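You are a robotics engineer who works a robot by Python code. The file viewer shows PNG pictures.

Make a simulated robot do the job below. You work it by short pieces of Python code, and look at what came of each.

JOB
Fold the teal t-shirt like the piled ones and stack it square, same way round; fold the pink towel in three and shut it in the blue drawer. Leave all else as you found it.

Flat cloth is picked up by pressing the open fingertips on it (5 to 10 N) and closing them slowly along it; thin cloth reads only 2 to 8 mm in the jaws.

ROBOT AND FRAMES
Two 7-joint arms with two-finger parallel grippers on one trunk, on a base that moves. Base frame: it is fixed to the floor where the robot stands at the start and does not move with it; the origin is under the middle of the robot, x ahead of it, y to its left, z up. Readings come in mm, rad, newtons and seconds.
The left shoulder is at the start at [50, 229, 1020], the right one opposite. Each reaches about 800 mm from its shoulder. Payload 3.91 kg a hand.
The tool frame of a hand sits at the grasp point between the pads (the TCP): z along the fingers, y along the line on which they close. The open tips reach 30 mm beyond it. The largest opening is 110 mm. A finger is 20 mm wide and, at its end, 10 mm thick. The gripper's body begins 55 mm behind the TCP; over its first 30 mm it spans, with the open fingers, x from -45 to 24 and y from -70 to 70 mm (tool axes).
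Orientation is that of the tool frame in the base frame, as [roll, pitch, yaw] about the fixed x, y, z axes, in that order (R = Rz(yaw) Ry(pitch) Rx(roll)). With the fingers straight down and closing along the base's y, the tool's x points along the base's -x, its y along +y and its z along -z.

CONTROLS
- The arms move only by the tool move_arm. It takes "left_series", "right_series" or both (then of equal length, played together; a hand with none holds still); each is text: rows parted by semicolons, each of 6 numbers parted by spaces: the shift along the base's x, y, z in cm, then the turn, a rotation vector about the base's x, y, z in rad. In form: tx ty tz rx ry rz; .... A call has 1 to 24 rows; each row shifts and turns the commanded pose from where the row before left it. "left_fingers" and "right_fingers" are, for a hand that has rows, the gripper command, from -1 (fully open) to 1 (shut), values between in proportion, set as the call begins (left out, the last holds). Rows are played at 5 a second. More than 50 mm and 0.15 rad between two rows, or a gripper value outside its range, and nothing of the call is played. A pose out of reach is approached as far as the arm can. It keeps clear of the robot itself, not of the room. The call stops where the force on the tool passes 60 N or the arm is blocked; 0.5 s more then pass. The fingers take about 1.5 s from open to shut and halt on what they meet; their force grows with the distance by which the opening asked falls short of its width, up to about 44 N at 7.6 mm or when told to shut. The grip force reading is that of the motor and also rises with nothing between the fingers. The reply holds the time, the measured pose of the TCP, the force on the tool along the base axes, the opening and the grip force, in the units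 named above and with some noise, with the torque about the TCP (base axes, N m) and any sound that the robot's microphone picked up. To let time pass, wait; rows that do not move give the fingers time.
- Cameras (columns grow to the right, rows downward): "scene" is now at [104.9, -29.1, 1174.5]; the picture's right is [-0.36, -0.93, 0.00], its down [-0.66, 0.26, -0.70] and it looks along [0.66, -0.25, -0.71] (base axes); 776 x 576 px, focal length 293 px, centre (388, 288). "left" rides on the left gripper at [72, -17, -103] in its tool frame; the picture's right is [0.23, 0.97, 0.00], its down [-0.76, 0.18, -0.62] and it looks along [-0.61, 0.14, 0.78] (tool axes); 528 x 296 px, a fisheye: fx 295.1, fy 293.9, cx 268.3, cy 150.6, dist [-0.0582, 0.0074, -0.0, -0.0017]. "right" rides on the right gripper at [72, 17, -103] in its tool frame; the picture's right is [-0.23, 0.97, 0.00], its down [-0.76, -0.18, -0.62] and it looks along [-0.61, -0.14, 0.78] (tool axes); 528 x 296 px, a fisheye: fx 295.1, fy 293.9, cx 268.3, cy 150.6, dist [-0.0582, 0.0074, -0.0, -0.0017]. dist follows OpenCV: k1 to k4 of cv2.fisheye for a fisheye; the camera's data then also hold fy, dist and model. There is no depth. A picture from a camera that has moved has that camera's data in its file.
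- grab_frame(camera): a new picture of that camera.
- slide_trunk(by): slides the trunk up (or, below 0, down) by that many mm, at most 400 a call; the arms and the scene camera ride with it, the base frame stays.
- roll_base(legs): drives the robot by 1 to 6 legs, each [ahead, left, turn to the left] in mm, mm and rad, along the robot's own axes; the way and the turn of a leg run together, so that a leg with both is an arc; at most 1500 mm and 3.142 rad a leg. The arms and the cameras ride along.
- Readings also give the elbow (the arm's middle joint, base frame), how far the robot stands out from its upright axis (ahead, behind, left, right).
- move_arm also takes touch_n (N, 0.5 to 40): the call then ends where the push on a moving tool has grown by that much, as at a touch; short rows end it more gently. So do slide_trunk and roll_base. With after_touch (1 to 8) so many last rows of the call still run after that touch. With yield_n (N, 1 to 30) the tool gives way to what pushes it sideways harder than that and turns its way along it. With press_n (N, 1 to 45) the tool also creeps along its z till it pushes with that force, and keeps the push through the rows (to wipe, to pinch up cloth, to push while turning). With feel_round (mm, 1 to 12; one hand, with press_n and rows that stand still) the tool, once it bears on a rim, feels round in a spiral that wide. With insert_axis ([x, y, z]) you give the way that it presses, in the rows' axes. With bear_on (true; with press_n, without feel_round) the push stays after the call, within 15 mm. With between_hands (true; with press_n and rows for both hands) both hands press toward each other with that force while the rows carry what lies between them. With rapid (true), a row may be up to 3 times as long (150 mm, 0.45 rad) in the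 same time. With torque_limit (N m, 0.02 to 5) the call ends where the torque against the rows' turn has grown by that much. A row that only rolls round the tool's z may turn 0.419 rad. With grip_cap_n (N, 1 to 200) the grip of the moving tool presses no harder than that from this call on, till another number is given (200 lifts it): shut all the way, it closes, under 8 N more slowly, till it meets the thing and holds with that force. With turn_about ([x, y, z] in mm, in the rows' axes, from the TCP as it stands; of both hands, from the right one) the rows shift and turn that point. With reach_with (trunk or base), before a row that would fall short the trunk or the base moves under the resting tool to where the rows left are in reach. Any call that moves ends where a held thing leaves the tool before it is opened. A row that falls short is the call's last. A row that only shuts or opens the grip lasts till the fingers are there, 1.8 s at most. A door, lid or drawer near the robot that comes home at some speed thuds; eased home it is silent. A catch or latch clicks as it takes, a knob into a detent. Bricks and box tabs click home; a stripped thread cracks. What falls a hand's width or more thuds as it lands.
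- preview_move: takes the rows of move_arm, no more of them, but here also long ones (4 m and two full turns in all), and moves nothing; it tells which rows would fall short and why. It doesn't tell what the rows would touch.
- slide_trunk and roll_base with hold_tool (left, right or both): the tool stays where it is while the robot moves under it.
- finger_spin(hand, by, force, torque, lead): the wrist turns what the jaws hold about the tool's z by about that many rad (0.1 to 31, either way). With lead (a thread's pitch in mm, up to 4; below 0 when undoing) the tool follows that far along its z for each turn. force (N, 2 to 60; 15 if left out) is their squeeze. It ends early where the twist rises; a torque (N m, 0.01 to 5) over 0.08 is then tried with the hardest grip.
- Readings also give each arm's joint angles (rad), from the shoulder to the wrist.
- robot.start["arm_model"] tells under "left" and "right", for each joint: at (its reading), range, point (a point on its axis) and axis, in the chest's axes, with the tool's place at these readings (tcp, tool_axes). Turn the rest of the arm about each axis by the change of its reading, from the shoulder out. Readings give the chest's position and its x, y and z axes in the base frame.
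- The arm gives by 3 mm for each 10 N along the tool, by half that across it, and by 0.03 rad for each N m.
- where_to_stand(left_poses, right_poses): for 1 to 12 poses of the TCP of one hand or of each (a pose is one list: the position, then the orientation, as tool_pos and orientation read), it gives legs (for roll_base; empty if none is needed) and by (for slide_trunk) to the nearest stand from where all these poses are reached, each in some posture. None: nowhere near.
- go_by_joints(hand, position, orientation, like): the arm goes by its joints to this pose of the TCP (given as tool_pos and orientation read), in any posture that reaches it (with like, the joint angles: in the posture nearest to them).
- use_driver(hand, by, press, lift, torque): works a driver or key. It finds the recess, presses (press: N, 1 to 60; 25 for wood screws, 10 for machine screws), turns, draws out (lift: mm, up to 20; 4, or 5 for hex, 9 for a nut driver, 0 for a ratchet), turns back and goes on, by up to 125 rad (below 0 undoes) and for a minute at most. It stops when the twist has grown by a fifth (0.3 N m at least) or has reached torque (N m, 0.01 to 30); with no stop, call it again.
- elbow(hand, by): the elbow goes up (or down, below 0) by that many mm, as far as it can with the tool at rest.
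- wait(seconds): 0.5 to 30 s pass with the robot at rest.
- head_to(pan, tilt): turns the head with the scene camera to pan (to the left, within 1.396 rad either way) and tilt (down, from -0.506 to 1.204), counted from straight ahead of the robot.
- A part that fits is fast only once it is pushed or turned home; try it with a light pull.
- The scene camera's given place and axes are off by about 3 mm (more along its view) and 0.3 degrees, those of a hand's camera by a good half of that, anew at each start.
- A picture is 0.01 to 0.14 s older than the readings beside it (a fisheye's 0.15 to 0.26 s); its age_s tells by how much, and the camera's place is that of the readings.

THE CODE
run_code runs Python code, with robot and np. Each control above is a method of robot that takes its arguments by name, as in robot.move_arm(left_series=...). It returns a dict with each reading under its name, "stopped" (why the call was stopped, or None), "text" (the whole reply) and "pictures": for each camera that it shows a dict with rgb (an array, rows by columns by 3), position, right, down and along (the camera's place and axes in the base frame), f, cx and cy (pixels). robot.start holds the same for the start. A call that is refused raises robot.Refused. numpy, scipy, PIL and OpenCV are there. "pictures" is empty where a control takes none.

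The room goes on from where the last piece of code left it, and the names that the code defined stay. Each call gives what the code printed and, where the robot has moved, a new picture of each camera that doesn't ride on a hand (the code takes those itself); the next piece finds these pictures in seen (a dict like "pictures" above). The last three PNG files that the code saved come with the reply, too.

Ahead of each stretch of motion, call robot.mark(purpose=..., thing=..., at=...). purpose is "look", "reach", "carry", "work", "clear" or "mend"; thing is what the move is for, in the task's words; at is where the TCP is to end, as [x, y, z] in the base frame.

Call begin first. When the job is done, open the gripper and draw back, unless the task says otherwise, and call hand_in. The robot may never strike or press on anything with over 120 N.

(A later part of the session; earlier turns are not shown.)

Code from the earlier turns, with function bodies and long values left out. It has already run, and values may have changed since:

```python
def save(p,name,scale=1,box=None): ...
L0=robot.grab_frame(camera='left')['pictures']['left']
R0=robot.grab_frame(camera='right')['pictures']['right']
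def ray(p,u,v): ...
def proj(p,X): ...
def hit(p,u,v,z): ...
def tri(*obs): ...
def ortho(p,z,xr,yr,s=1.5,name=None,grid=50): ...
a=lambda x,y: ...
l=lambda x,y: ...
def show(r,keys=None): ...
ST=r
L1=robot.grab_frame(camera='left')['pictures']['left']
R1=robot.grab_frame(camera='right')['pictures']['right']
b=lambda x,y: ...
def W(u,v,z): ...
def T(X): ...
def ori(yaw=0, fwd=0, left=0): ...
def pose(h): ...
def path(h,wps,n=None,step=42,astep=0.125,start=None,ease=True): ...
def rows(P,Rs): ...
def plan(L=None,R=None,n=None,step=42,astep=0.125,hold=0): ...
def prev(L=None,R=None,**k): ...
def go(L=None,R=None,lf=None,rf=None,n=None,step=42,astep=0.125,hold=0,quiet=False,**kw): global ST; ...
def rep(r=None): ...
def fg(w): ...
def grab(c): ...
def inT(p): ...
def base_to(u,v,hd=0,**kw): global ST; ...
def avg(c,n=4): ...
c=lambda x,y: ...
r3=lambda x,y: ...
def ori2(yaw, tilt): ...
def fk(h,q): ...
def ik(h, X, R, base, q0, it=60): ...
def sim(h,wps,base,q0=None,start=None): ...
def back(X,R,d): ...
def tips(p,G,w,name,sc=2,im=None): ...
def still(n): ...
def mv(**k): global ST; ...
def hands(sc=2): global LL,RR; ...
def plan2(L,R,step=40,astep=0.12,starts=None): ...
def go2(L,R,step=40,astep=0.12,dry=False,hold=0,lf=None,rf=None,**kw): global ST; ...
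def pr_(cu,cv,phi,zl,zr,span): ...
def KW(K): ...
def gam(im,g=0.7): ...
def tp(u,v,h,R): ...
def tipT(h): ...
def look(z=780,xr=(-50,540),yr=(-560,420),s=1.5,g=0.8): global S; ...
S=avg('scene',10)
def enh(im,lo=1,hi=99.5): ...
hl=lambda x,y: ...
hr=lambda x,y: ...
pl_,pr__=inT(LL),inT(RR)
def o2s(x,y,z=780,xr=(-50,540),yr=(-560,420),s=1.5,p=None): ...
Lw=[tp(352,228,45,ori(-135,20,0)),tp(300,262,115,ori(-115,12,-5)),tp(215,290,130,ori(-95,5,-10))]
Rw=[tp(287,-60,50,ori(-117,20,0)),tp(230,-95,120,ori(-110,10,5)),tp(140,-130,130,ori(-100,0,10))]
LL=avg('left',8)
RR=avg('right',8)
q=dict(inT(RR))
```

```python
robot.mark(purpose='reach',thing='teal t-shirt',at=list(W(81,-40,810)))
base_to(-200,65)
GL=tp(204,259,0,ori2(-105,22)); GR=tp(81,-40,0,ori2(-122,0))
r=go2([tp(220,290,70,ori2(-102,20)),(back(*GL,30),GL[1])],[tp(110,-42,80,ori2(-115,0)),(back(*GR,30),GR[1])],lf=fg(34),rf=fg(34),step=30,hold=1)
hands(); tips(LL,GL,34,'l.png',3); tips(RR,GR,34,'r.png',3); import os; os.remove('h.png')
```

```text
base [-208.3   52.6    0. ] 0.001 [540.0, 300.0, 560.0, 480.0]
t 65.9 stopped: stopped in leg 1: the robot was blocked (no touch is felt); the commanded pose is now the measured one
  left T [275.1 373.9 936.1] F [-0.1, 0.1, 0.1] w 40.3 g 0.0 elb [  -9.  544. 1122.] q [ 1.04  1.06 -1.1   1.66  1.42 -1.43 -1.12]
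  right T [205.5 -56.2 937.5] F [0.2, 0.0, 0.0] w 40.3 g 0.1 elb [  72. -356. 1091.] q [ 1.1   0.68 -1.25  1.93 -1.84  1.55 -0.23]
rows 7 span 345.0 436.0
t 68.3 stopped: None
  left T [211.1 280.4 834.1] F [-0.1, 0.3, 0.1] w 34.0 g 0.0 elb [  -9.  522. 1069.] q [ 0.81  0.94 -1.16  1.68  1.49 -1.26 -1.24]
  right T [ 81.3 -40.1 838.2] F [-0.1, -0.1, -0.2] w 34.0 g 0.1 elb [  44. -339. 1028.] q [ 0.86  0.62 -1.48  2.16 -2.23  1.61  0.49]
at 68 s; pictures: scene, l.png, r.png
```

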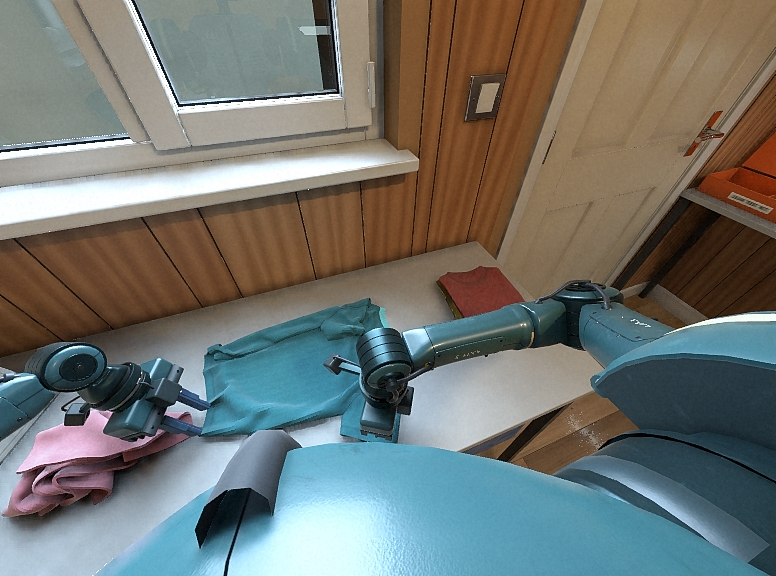

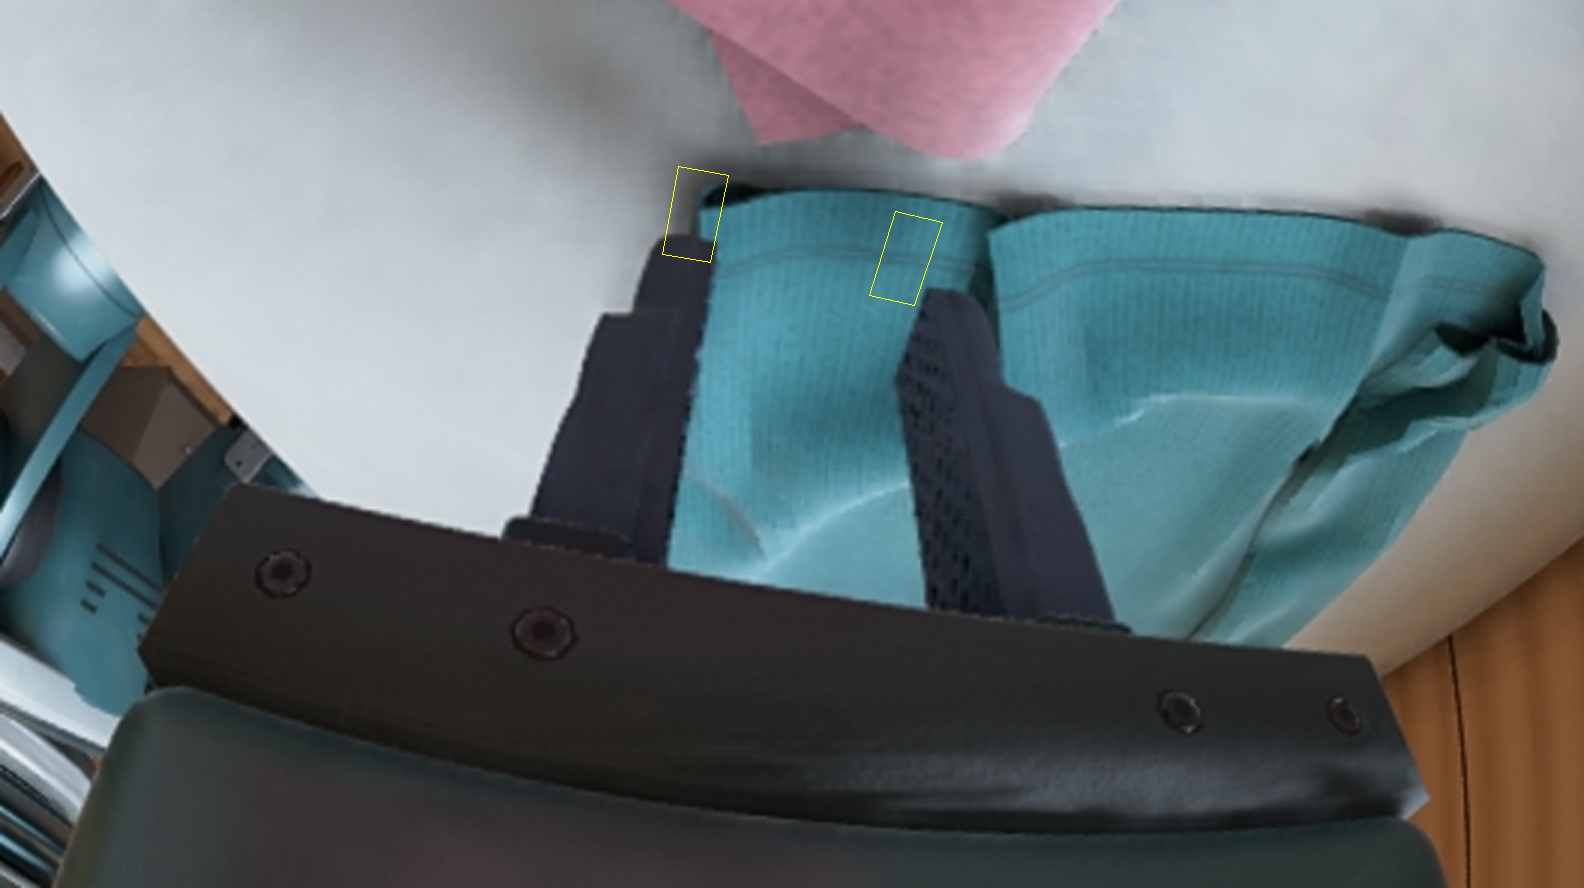

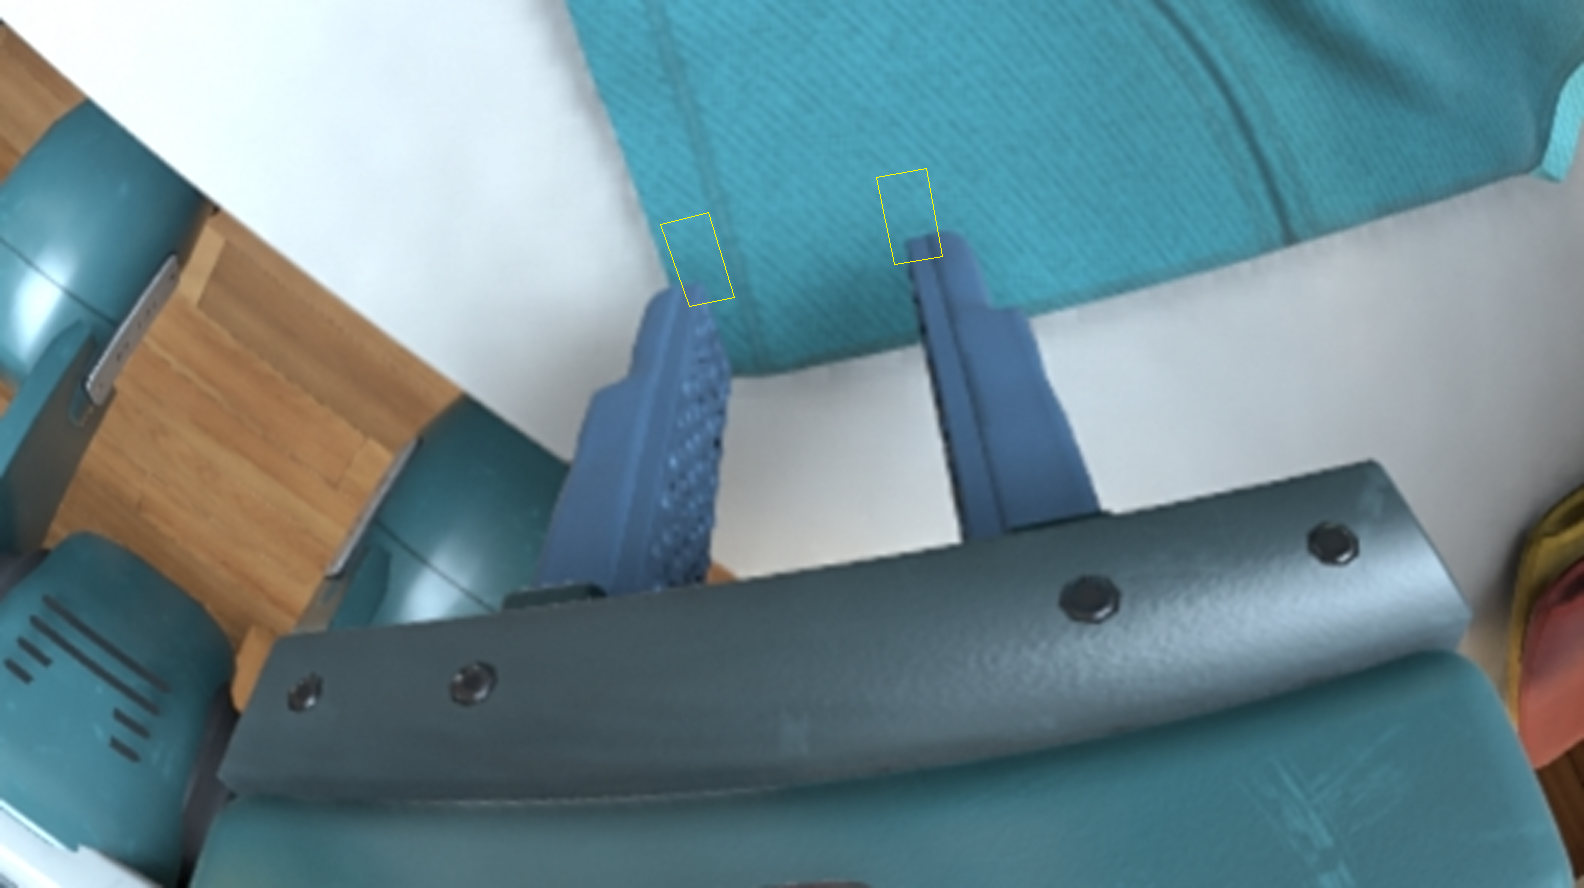

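```python
f=tri((L0,*l(686,64)),(L1,*l(665,42)),(R0,*l(918,64)),(R1,*l(875,40))); print('side table foot',f,T(f[0]).round())
print(T(hit(L0,*l(686,64),0)).round(),T(hit(R0,*l(918,64),0)).round(),T(hit(R1,*l(875,40),0)).round())
print('other feet',T(hit(L0,*l(847,146),0)).round(),T(hit(L0,*l(838,175),0)).round())
print('green corner',T([610,299,786]).round(),'table foot',T([549,-649,0]).round())
print(ST['text'])
```

```text
side table foot (array([576.3, 318.4,  30.7]), [0.6, 1.5, 2.9, 3.9]) [-50. 459.  31.]
[-45. 468.   0.] [-43. 478.   0.] [-43. 482.   0.]
other feet [-46. 852.   0.] [ 19. 870.   0.]
green corner [-14. 443. 786.] table foot [  34. -505.    0.]
time: 68.3
left_tool_pos: [814.9, 111.3, 834.1]
left_orientation: [-3.14, 0.386, 1.192]
left_ft_force: [-0.1, 0.3, 0.1]
left_ft_torque: [-0.04, -0.02, 0.01]
left_grip_width: 34.0
left_grasp_force: 0.0
left_joint angles: [0.813, 0.937, -1.157, 1.681, 1.491, -1.258, -1.236]
left_elbow: [624.1, 376.1, 1069.1]
right_tool_pos: [649.2, -192.2, 838.2]
right_orientation: [-3.14, -0.002, 0.899]
right_ft_force: [-0.1, -0.1, -0.2]
right_ft_torque: [0.01, -0.02, 0.0]
right_grip_width: 34.0
right_grasp_force: 0.1
right_joint angles: [0.857, 0.62, -1.477, 2.159, -2.232, 1.611, 0.487]
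right_elbow: [578.0, -485.0, 1028.2]
left joints allow a turn about the tool's z of: [1.745, -4.189]
right joints allow a turn about the tool's z of: [2.967, -4.014]
trunk travel left (down, up): [-420.0, 83.0]
robot x, y, heading: [372.1, -66.8, -0.114]
stands out: [490.0, 300.0, 540.0, 450.0]
chest position: [373.1, -66.3, 1199.8]
chest axes: [[0.9937, -0.1121, 0.0], [0.1121, 0.9937, 0.0], [0.0, 0.0, 1.0]]
head pan, tilt: [-0.367, 0.792]
stops so far: 1
at 68 s; pictures: none, as the robot has not moved
```

```python
def pinch(GL=None,GR=None,d=7,f=7,n=5,nc=5):
    go([(back(*GL,d),GL[1])] if GL else None,[(back(*GR,d),GR[1])] if GR else None,step=14,quiet=True)
    hs=[h for h,g in (('left',GL),('right',GR)) if g]
    mv(**{h+'_series':still(n) for h in hs},press_n=f)
    if min(ST[h+'_ft_force'][2] for h in hs)<f-2.5: mv(**{h+'_series':still(4) for h in hs},press_n=f)
    mv(**{h+'_series':still(nc) for h in hs},**{h+'_fingers':1 for h in hs},press_n=f)
GL=tp(208,254,2,ori2(-105,22)); GR=tp(79,-45,1,ori2(-122,0))
pinch(GL,GR); hands(); look()
```

```text
t 70.3 stopped: None
  left T [211.3 266.5 812.9] F [-0.4, 2.1, 7.8] w 34.0 g 0.2 elb [  -4.  511. 1057.] q [ 0.79  0.88 -1.18  1.64  1.45 -1.23 -1.23]
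  right T [ 78.7 -45.1 810.8] F [-0.2, -0.5, 5.3] w 34.0 g 0.0 elb [  35. -342. 1021.] q [ 0.82  0.63 -1.51  2.11 -2.29  1.54  0.46]
t 76.3 stopped: None
  left T [211.  265.5 812.9] F [-1.8, 1.2, 9.0] w 2.6 g 8.0 elb [  -4.  511. 1056.] q [ 0.79  0.88 -1.17  1.64  1.45 -1.23 -1.23]
  right T [ 79.  -44.9 810.8] F [-0.3, -0.9, 6.4] w 4.3 g 14.8 elb [  35. -342. 1020.] q [ 0.81  0.63 -1.51  2.11 -2.3   1.55  0.47]
at 76 s; pictures: scene, h.png, o.png
```

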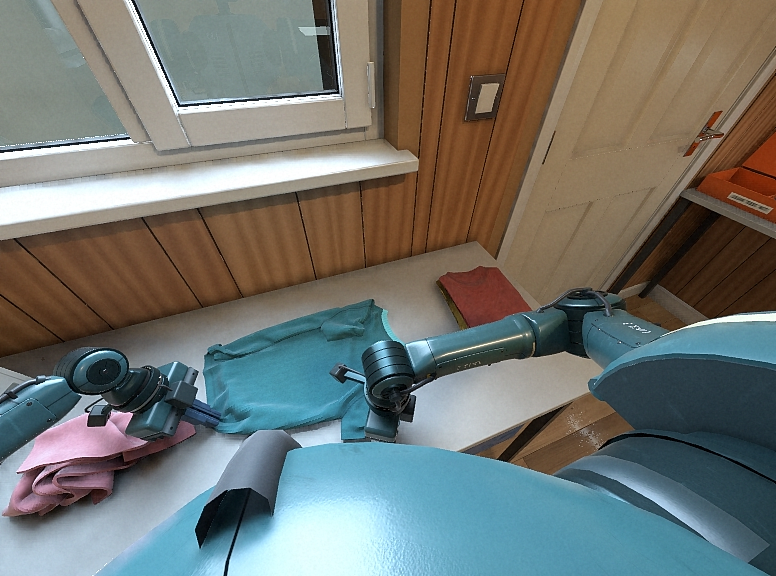

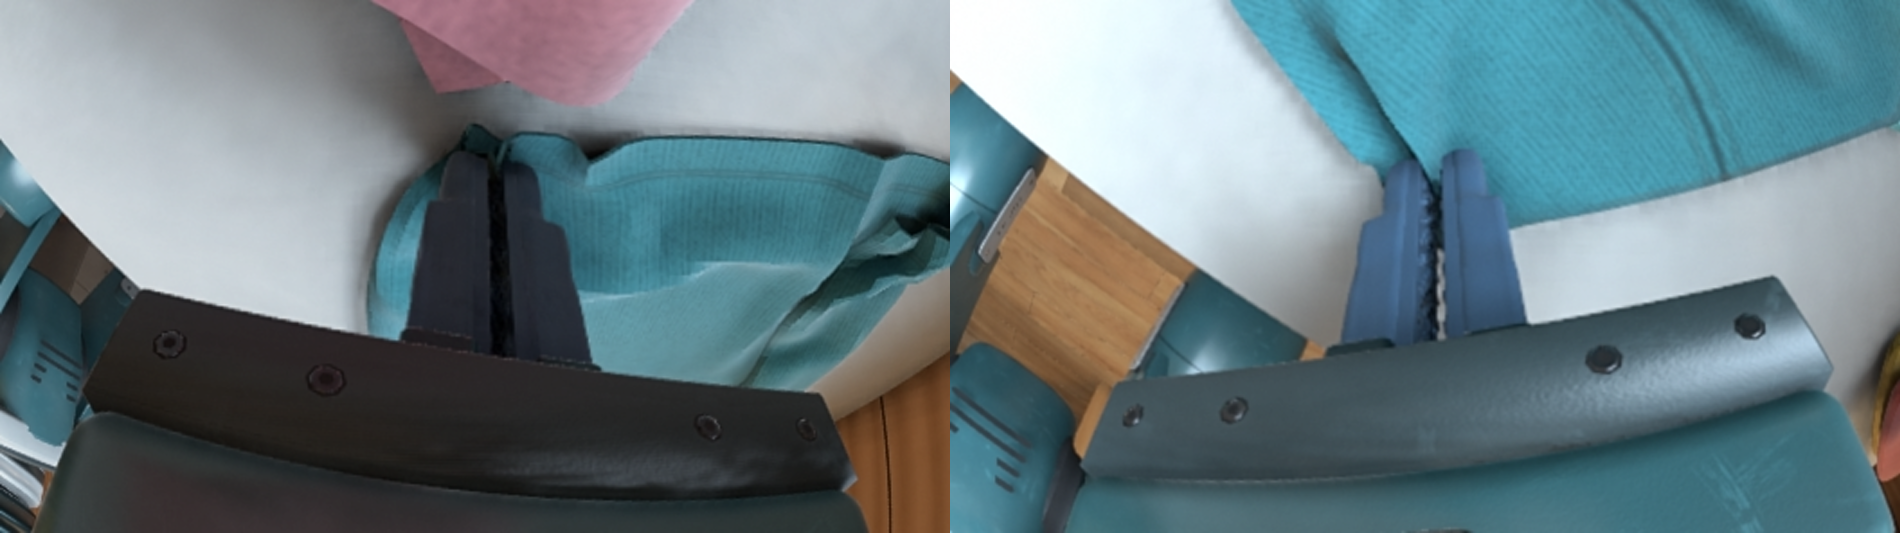

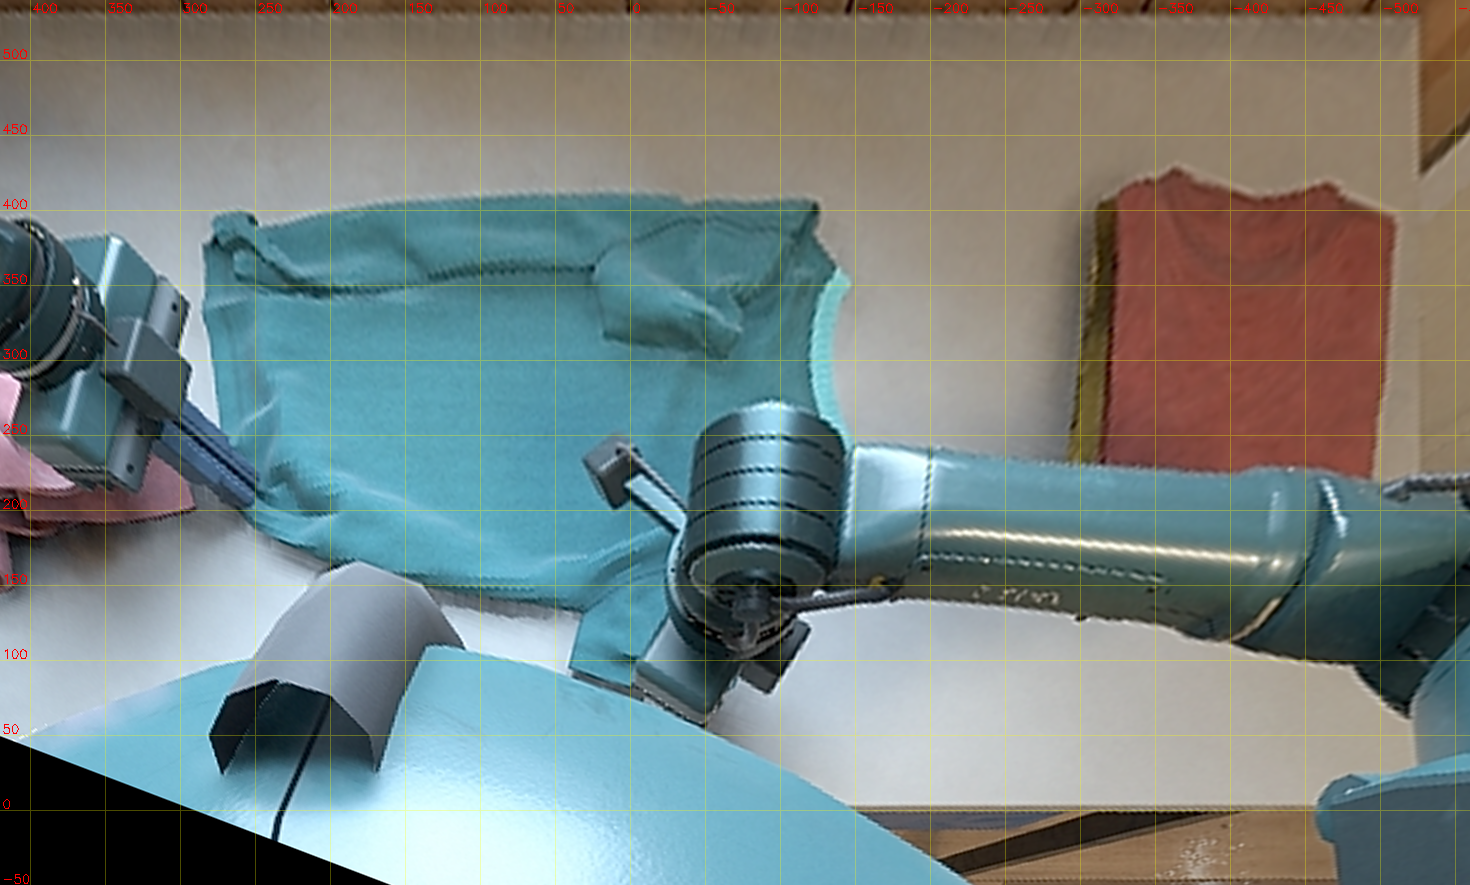

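```python
robot.mark(purpose='work',thing='teal t-shirt',at=list(W(350,-50,826)))
Lw=[tp(182,256,14,ori2(-103,20)),tp(180,257,34,ori(-100,0,-18)),tp(196,256,48,ori(-97,-6,-16)),tp(218,255,50,ori(-95,-13,-14)),tp(240,254,38,ori(-93,-20,-12)),tp(256,254,20,ori(-92,-25,-10))]
Rw=[tp(82,-46,25,ori2(-120,0)),tp(108,-48,78,ori(-112,0,0)),tp(162,-50,122,ori(-100,-3,0)),tp(228,-52,134,ori(-88,-7,0)),tp(300,-52,100,ori(-78,-12,0)),tp(350,-52,32,ori(-72,-15,0))]
r=go2(Lw,Rw,step=22,astep=0.09,hold=2)
if r: hands(); look()
```

```text
rows 20 span 323.0 337.0
t 80.5 stopped: None
  left T [267.3 258.9 821.5] F [-0.2, 0.2, 0.2] w 2.6 g 7.9 elb [  82.  419. 1057.] q [ 1.01  0.51 -1.23  1.07  1.48 -1.67 -1.11]
  right T [357.3 -51.9 835.4] F [-0.7, -0.9, 0.1] w 4.0 g 14.0 elb [ 136. -157. 1097.] q [ 1.22  0.01 -1.4   0.44 -1.76  1.57 -1.47]
at 81 s; pictures: scene, h.png, o.png
```

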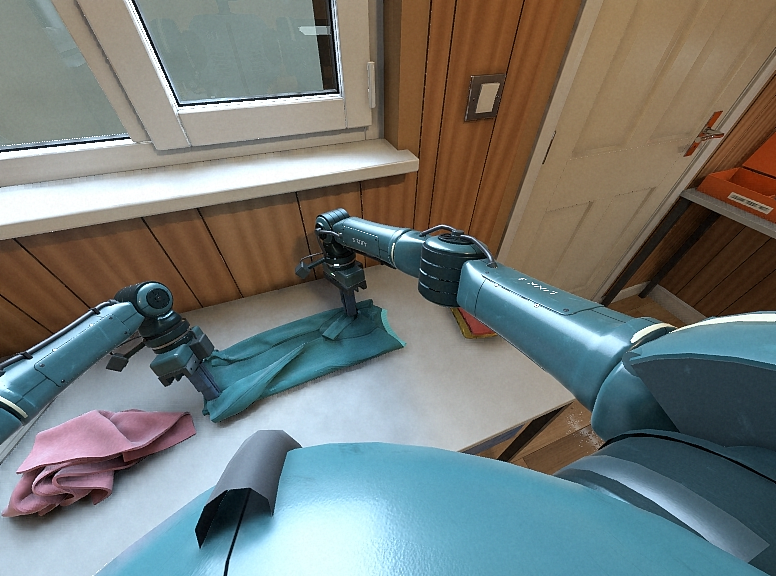

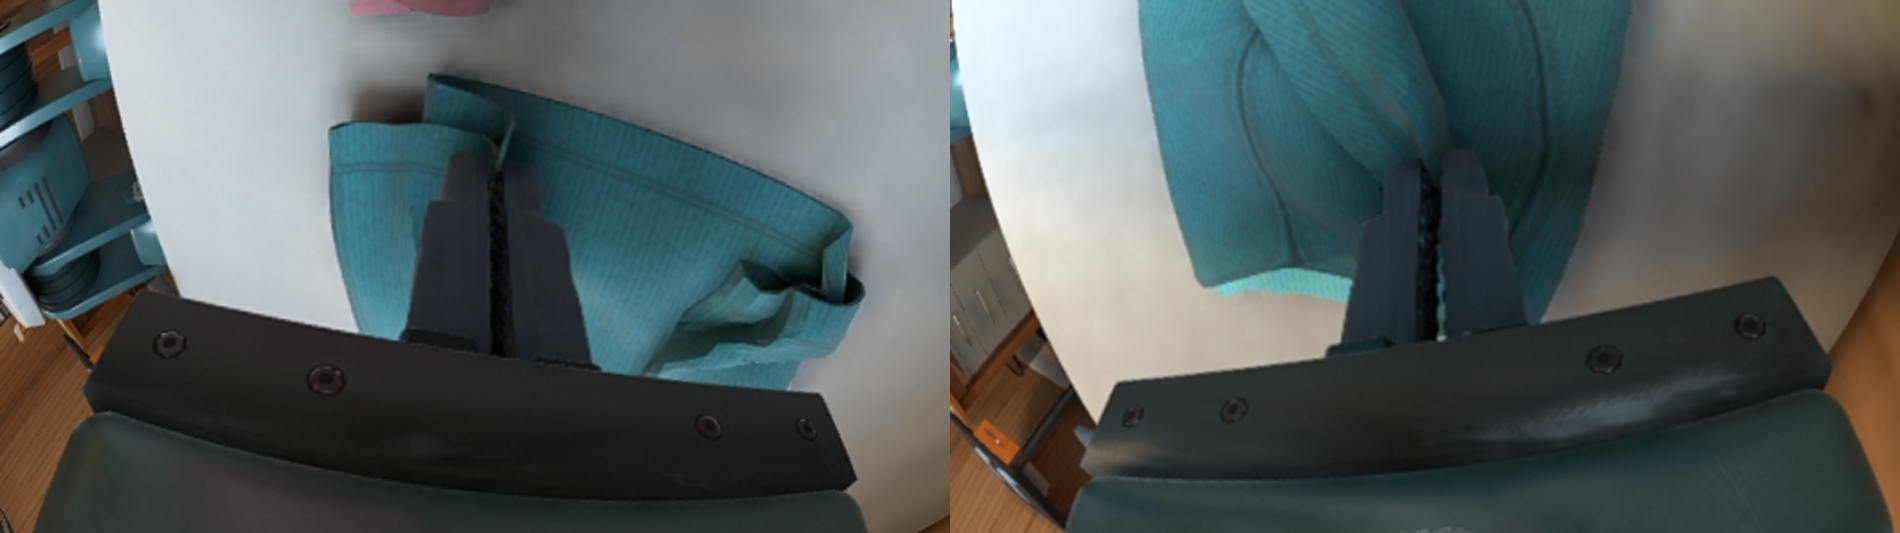

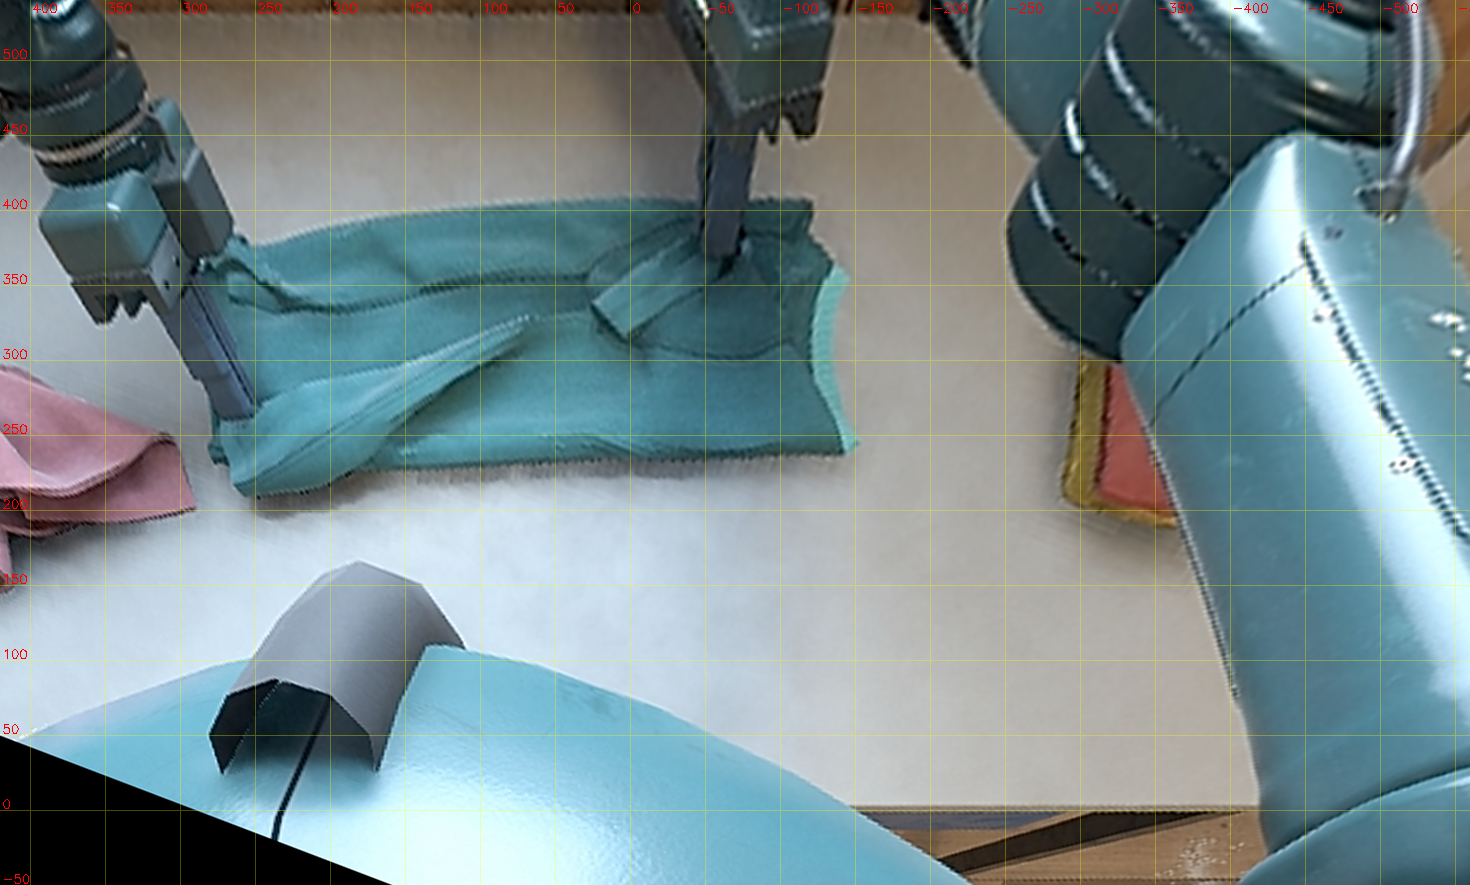

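```python
Lw=[tp(250,254,28,ori(-92,-25,-10)),tp(244,254,28,ori(-92,-27,-10)),tp(250,254,16,ori(-92,-30,-10))]
Rw=[tp(315,-52,76,ori(-74,-18,0)),tp(292,-52,72,ori(-74,-22,0)),tp(320,-52,22,ori(-72,-24,0))]
r=go2(Lw,Rw,step=18,astep=0.09,hold=2)
if r: hands(); look()
```

```text
rows 10 span 316.0 324.0
t 83.3 stopped: None
  left T [264.7 258.7 819.8] F [0.0, 0.3, -0.1] w 2.6 g 7.9 elb [  90.  403. 1055.] q [ 1.03  0.46 -1.24  0.96  1.51 -1.75 -1.15]
  right T [331.1 -52.8 828. ] F [-0.6, -1.2, 0.3] w 4.0 g 13.4 elb [ 132. -122. 1097.] q [ 1.23 -0.11 -1.52  0.19 -1.6   1.66 -1.58]
at 83 s; pictures: scene, h.png, o.png
```

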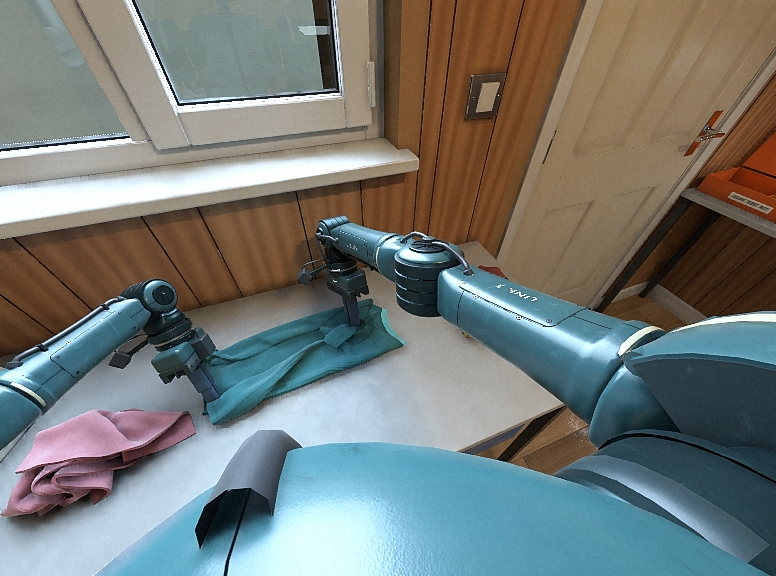

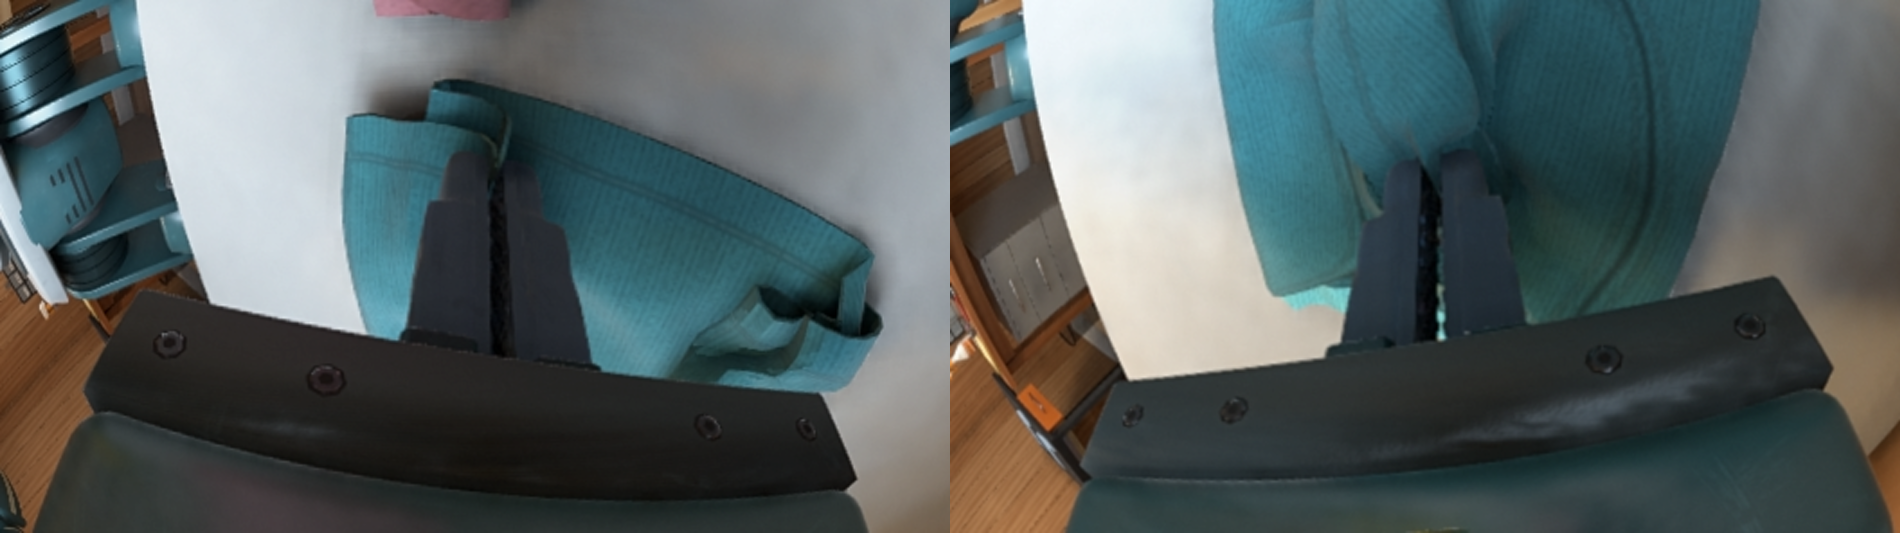

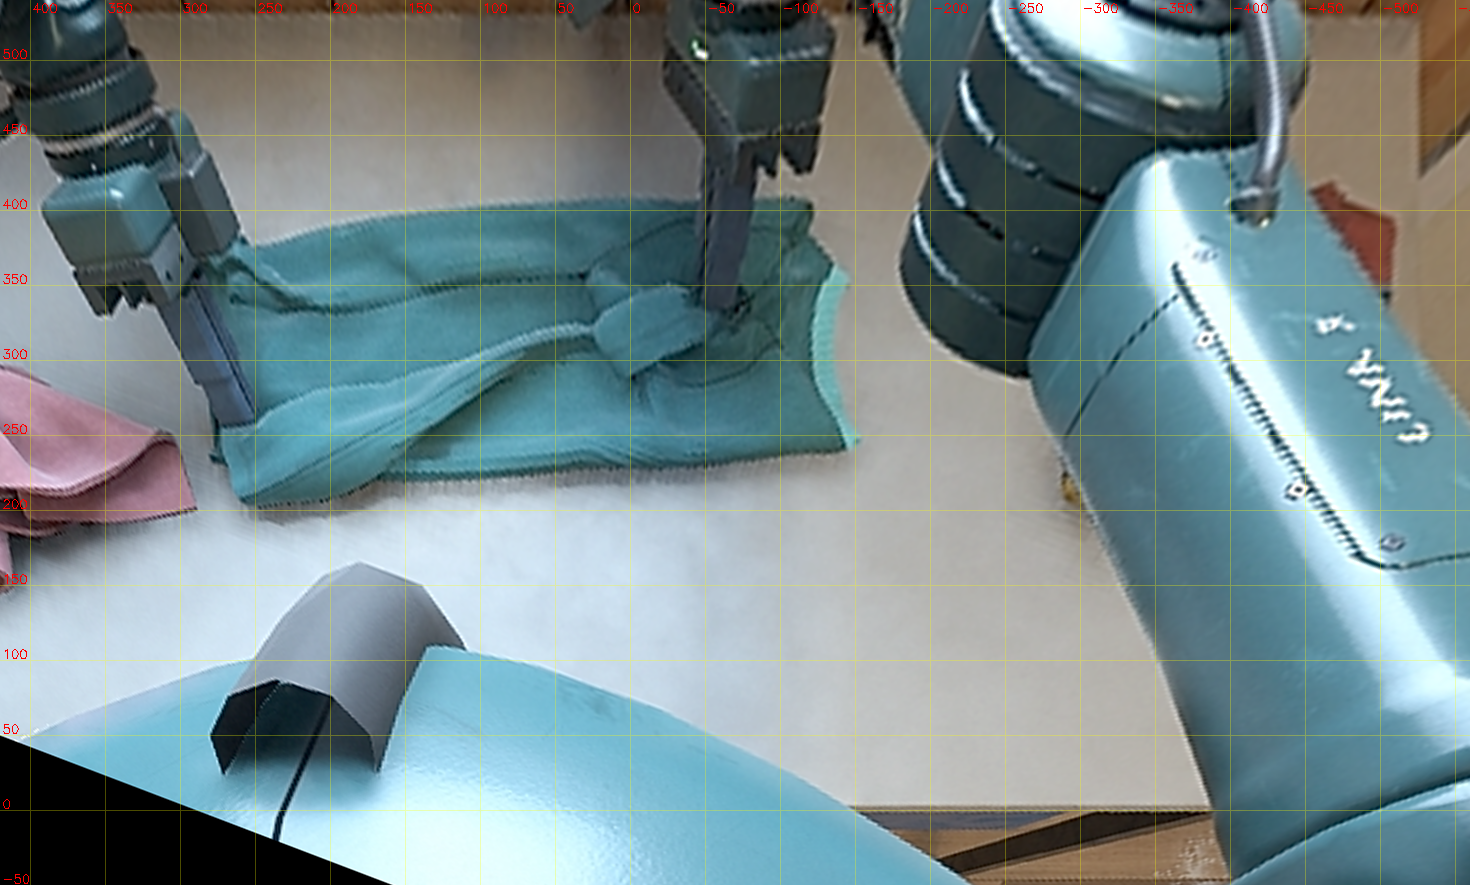

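```python
robot.mark(purpose='clear',thing='teal t-shirt',at=list(W(190,-230,960)))
mv(left_series=still(2),right_series=still(2),left_fingers=fg(26),right_fingers=fg(26))
Lw=[tp(268,258,55,ori(-90,-24,-10)),tp(290,330,110,ori(-60,-5,-14)),tp(305,400,130,ori(-35,10,-15))]
Rw=[tp(330,-56,60,ori(-72,-16,0)),tp(280,-70,125,ori(-75,0,0)),tp(170,-80,170,ori(-80,10,0))]
r=go2(Lw,Rw,step=32,astep=0.12)
if r:
    robot.mark(purpose='reach',thing='teal t-shirt',at=list(W(295,255,810)))
    base_to(-240,-110); hands(); look()
```

```text
t 84.5 stopped: None
  left T [264.8 259.  819.8] F [0.0, 0.5, 0.0] w 25.4 g 0.1 elb [  90.  403. 1055.] q [ 1.03  0.46 -1.24  0.95  1.51 -1.75 -1.15]
  right T [331.2 -52.9 828.1] F [-0.6, -1.4, 0.1] w 25.7 g 0.0 elb [ 132. -122. 1097.] q [ 1.23 -0.11 -1.52  0.19 -1.6   1.66 -1.58]
rows 11 span 319.0 507.0
t 87.8 stopped: None
  left T [300.1 406.6 935.8] F [-0.1, 0.2, 0.2] w 25.4 g 0.0 elb [ -18.  547. 1112.] q [ 0.96  1.07 -0.97  1.53  1.48 -1.35 -0.26]
  right T [165.5 -79.7 976.9] F [0.2, 0.2, -0.3] w 25.7 g 0.1 elb [  77. -374. 1153.] q [ 1.38  0.76 -1.48  2.22 -1.89  1.6  -0.3 ]
base [-236.2 -109.7    0. ] 0.007 [550.0, 300.0, 560.0, 490.0]
t 90.2 stopped: None
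  left T [269.1 246.2 935.8] F [0.0, 0.1, 0.1] w 25.4 g 0.1 elb [ -50.  386. 1112.] q [ 0.96  1.07 -0.97  1.53  1.48 -1.35 -0.26]
  right T [ 135.7 -240.5  976.6] F [0.1, 0.2, -0.2] w 25.7 g 0.0 elb [  48. -535. 1153.] q [ 1.38  0.76 -1.49  2.22 -1.89  1.6  -0.3 ]
at 90 s; pictures: scene, h.png, o.png
```

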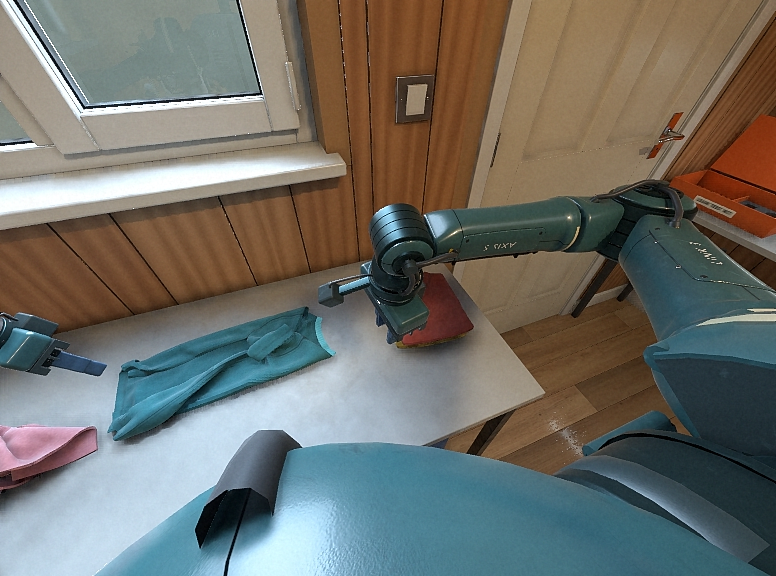

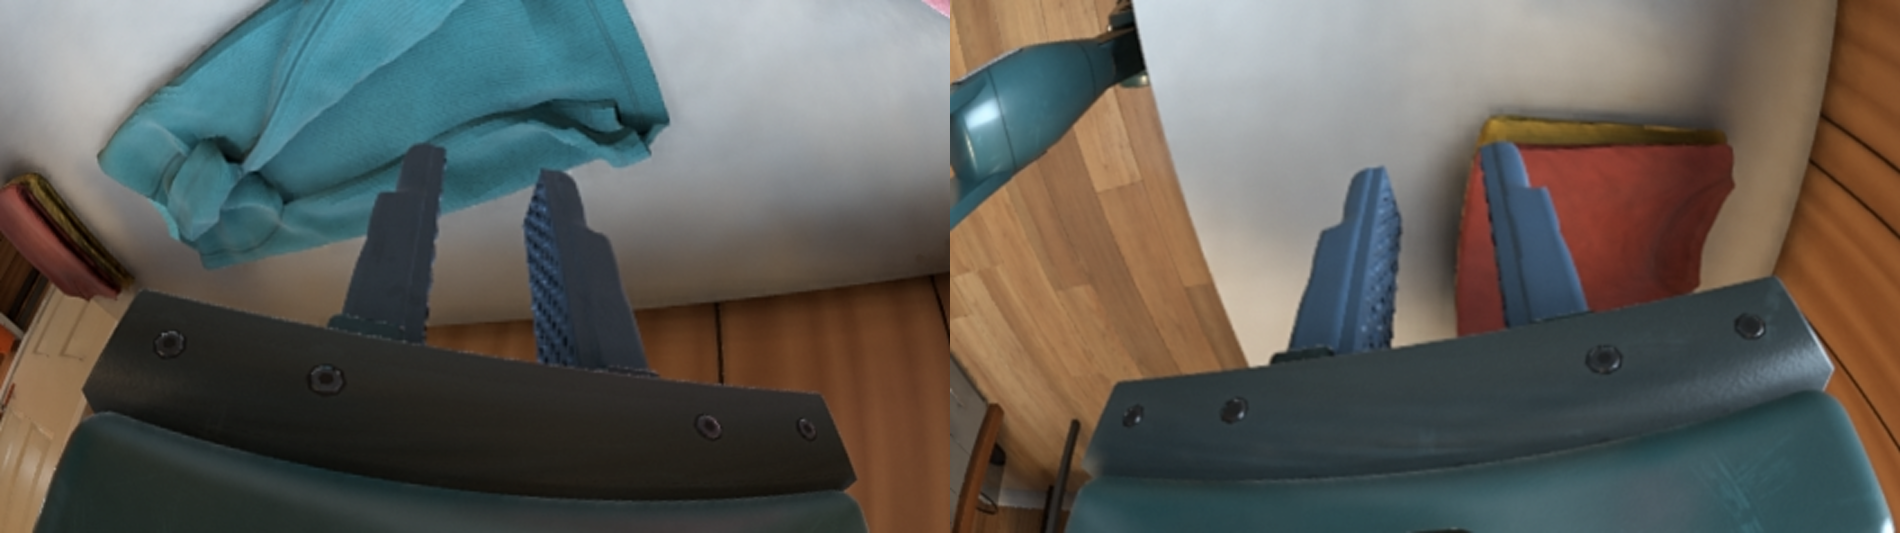

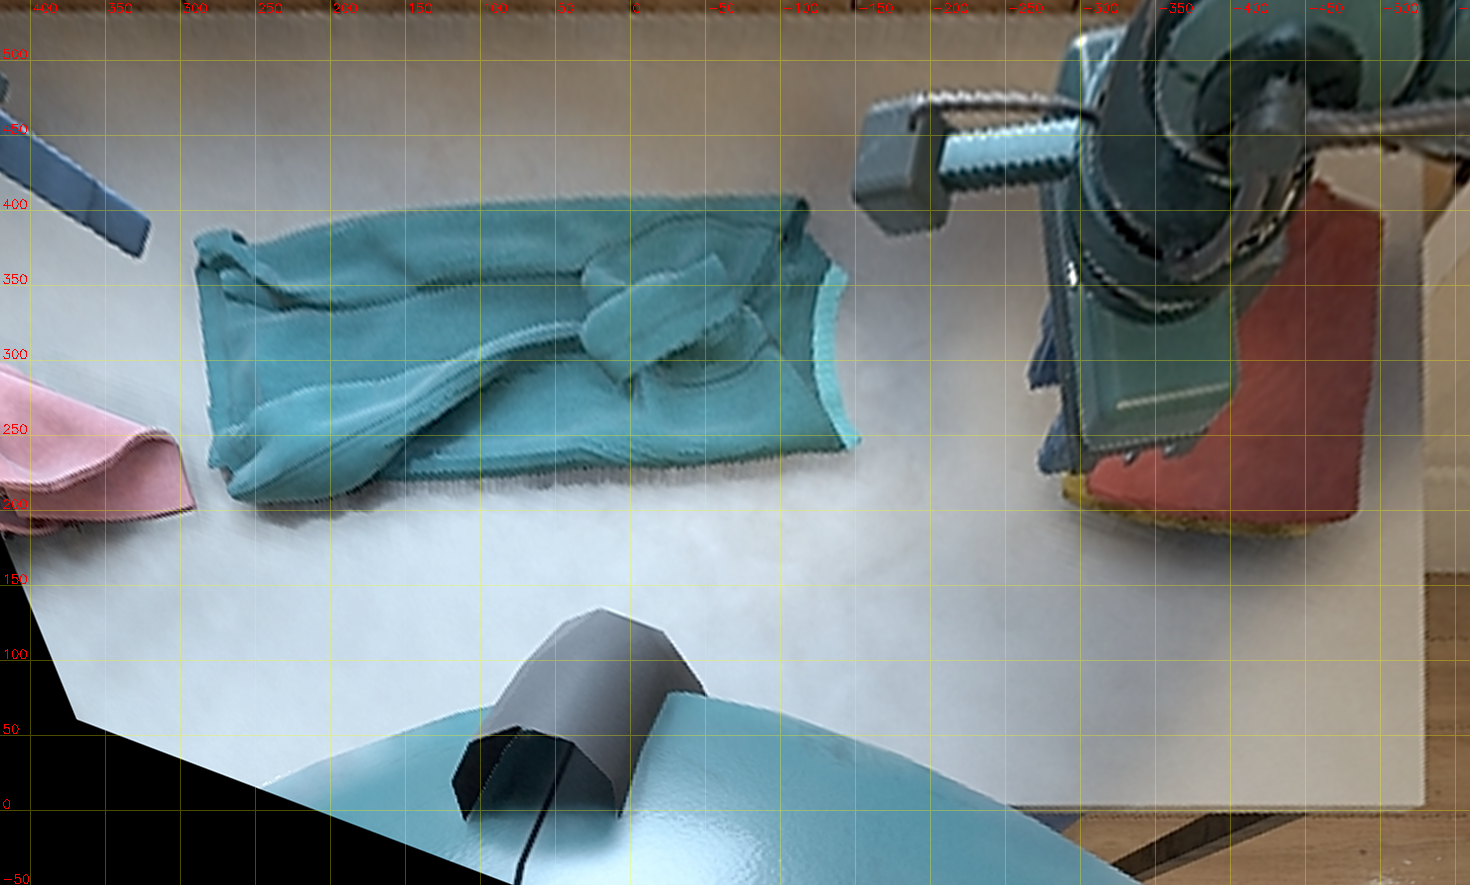

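```python
LL=avg('left',6); RR=avg('right',6); S=avg('scene',8)
save(enh(LL['rgb'][0:170,30:390].copy()),'l.png',4.2); save(enh(S['rgb'][290:450,95:350].copy()),'a.png',6)
q=dict(inT(RR)); q['rgb']=gam(RR['rgb']); ortho(q,808,(140,440),(-520,-250),3,'r.png',20);
```

```text
at 90 s; pictures: l.png, a.png, r.png
```

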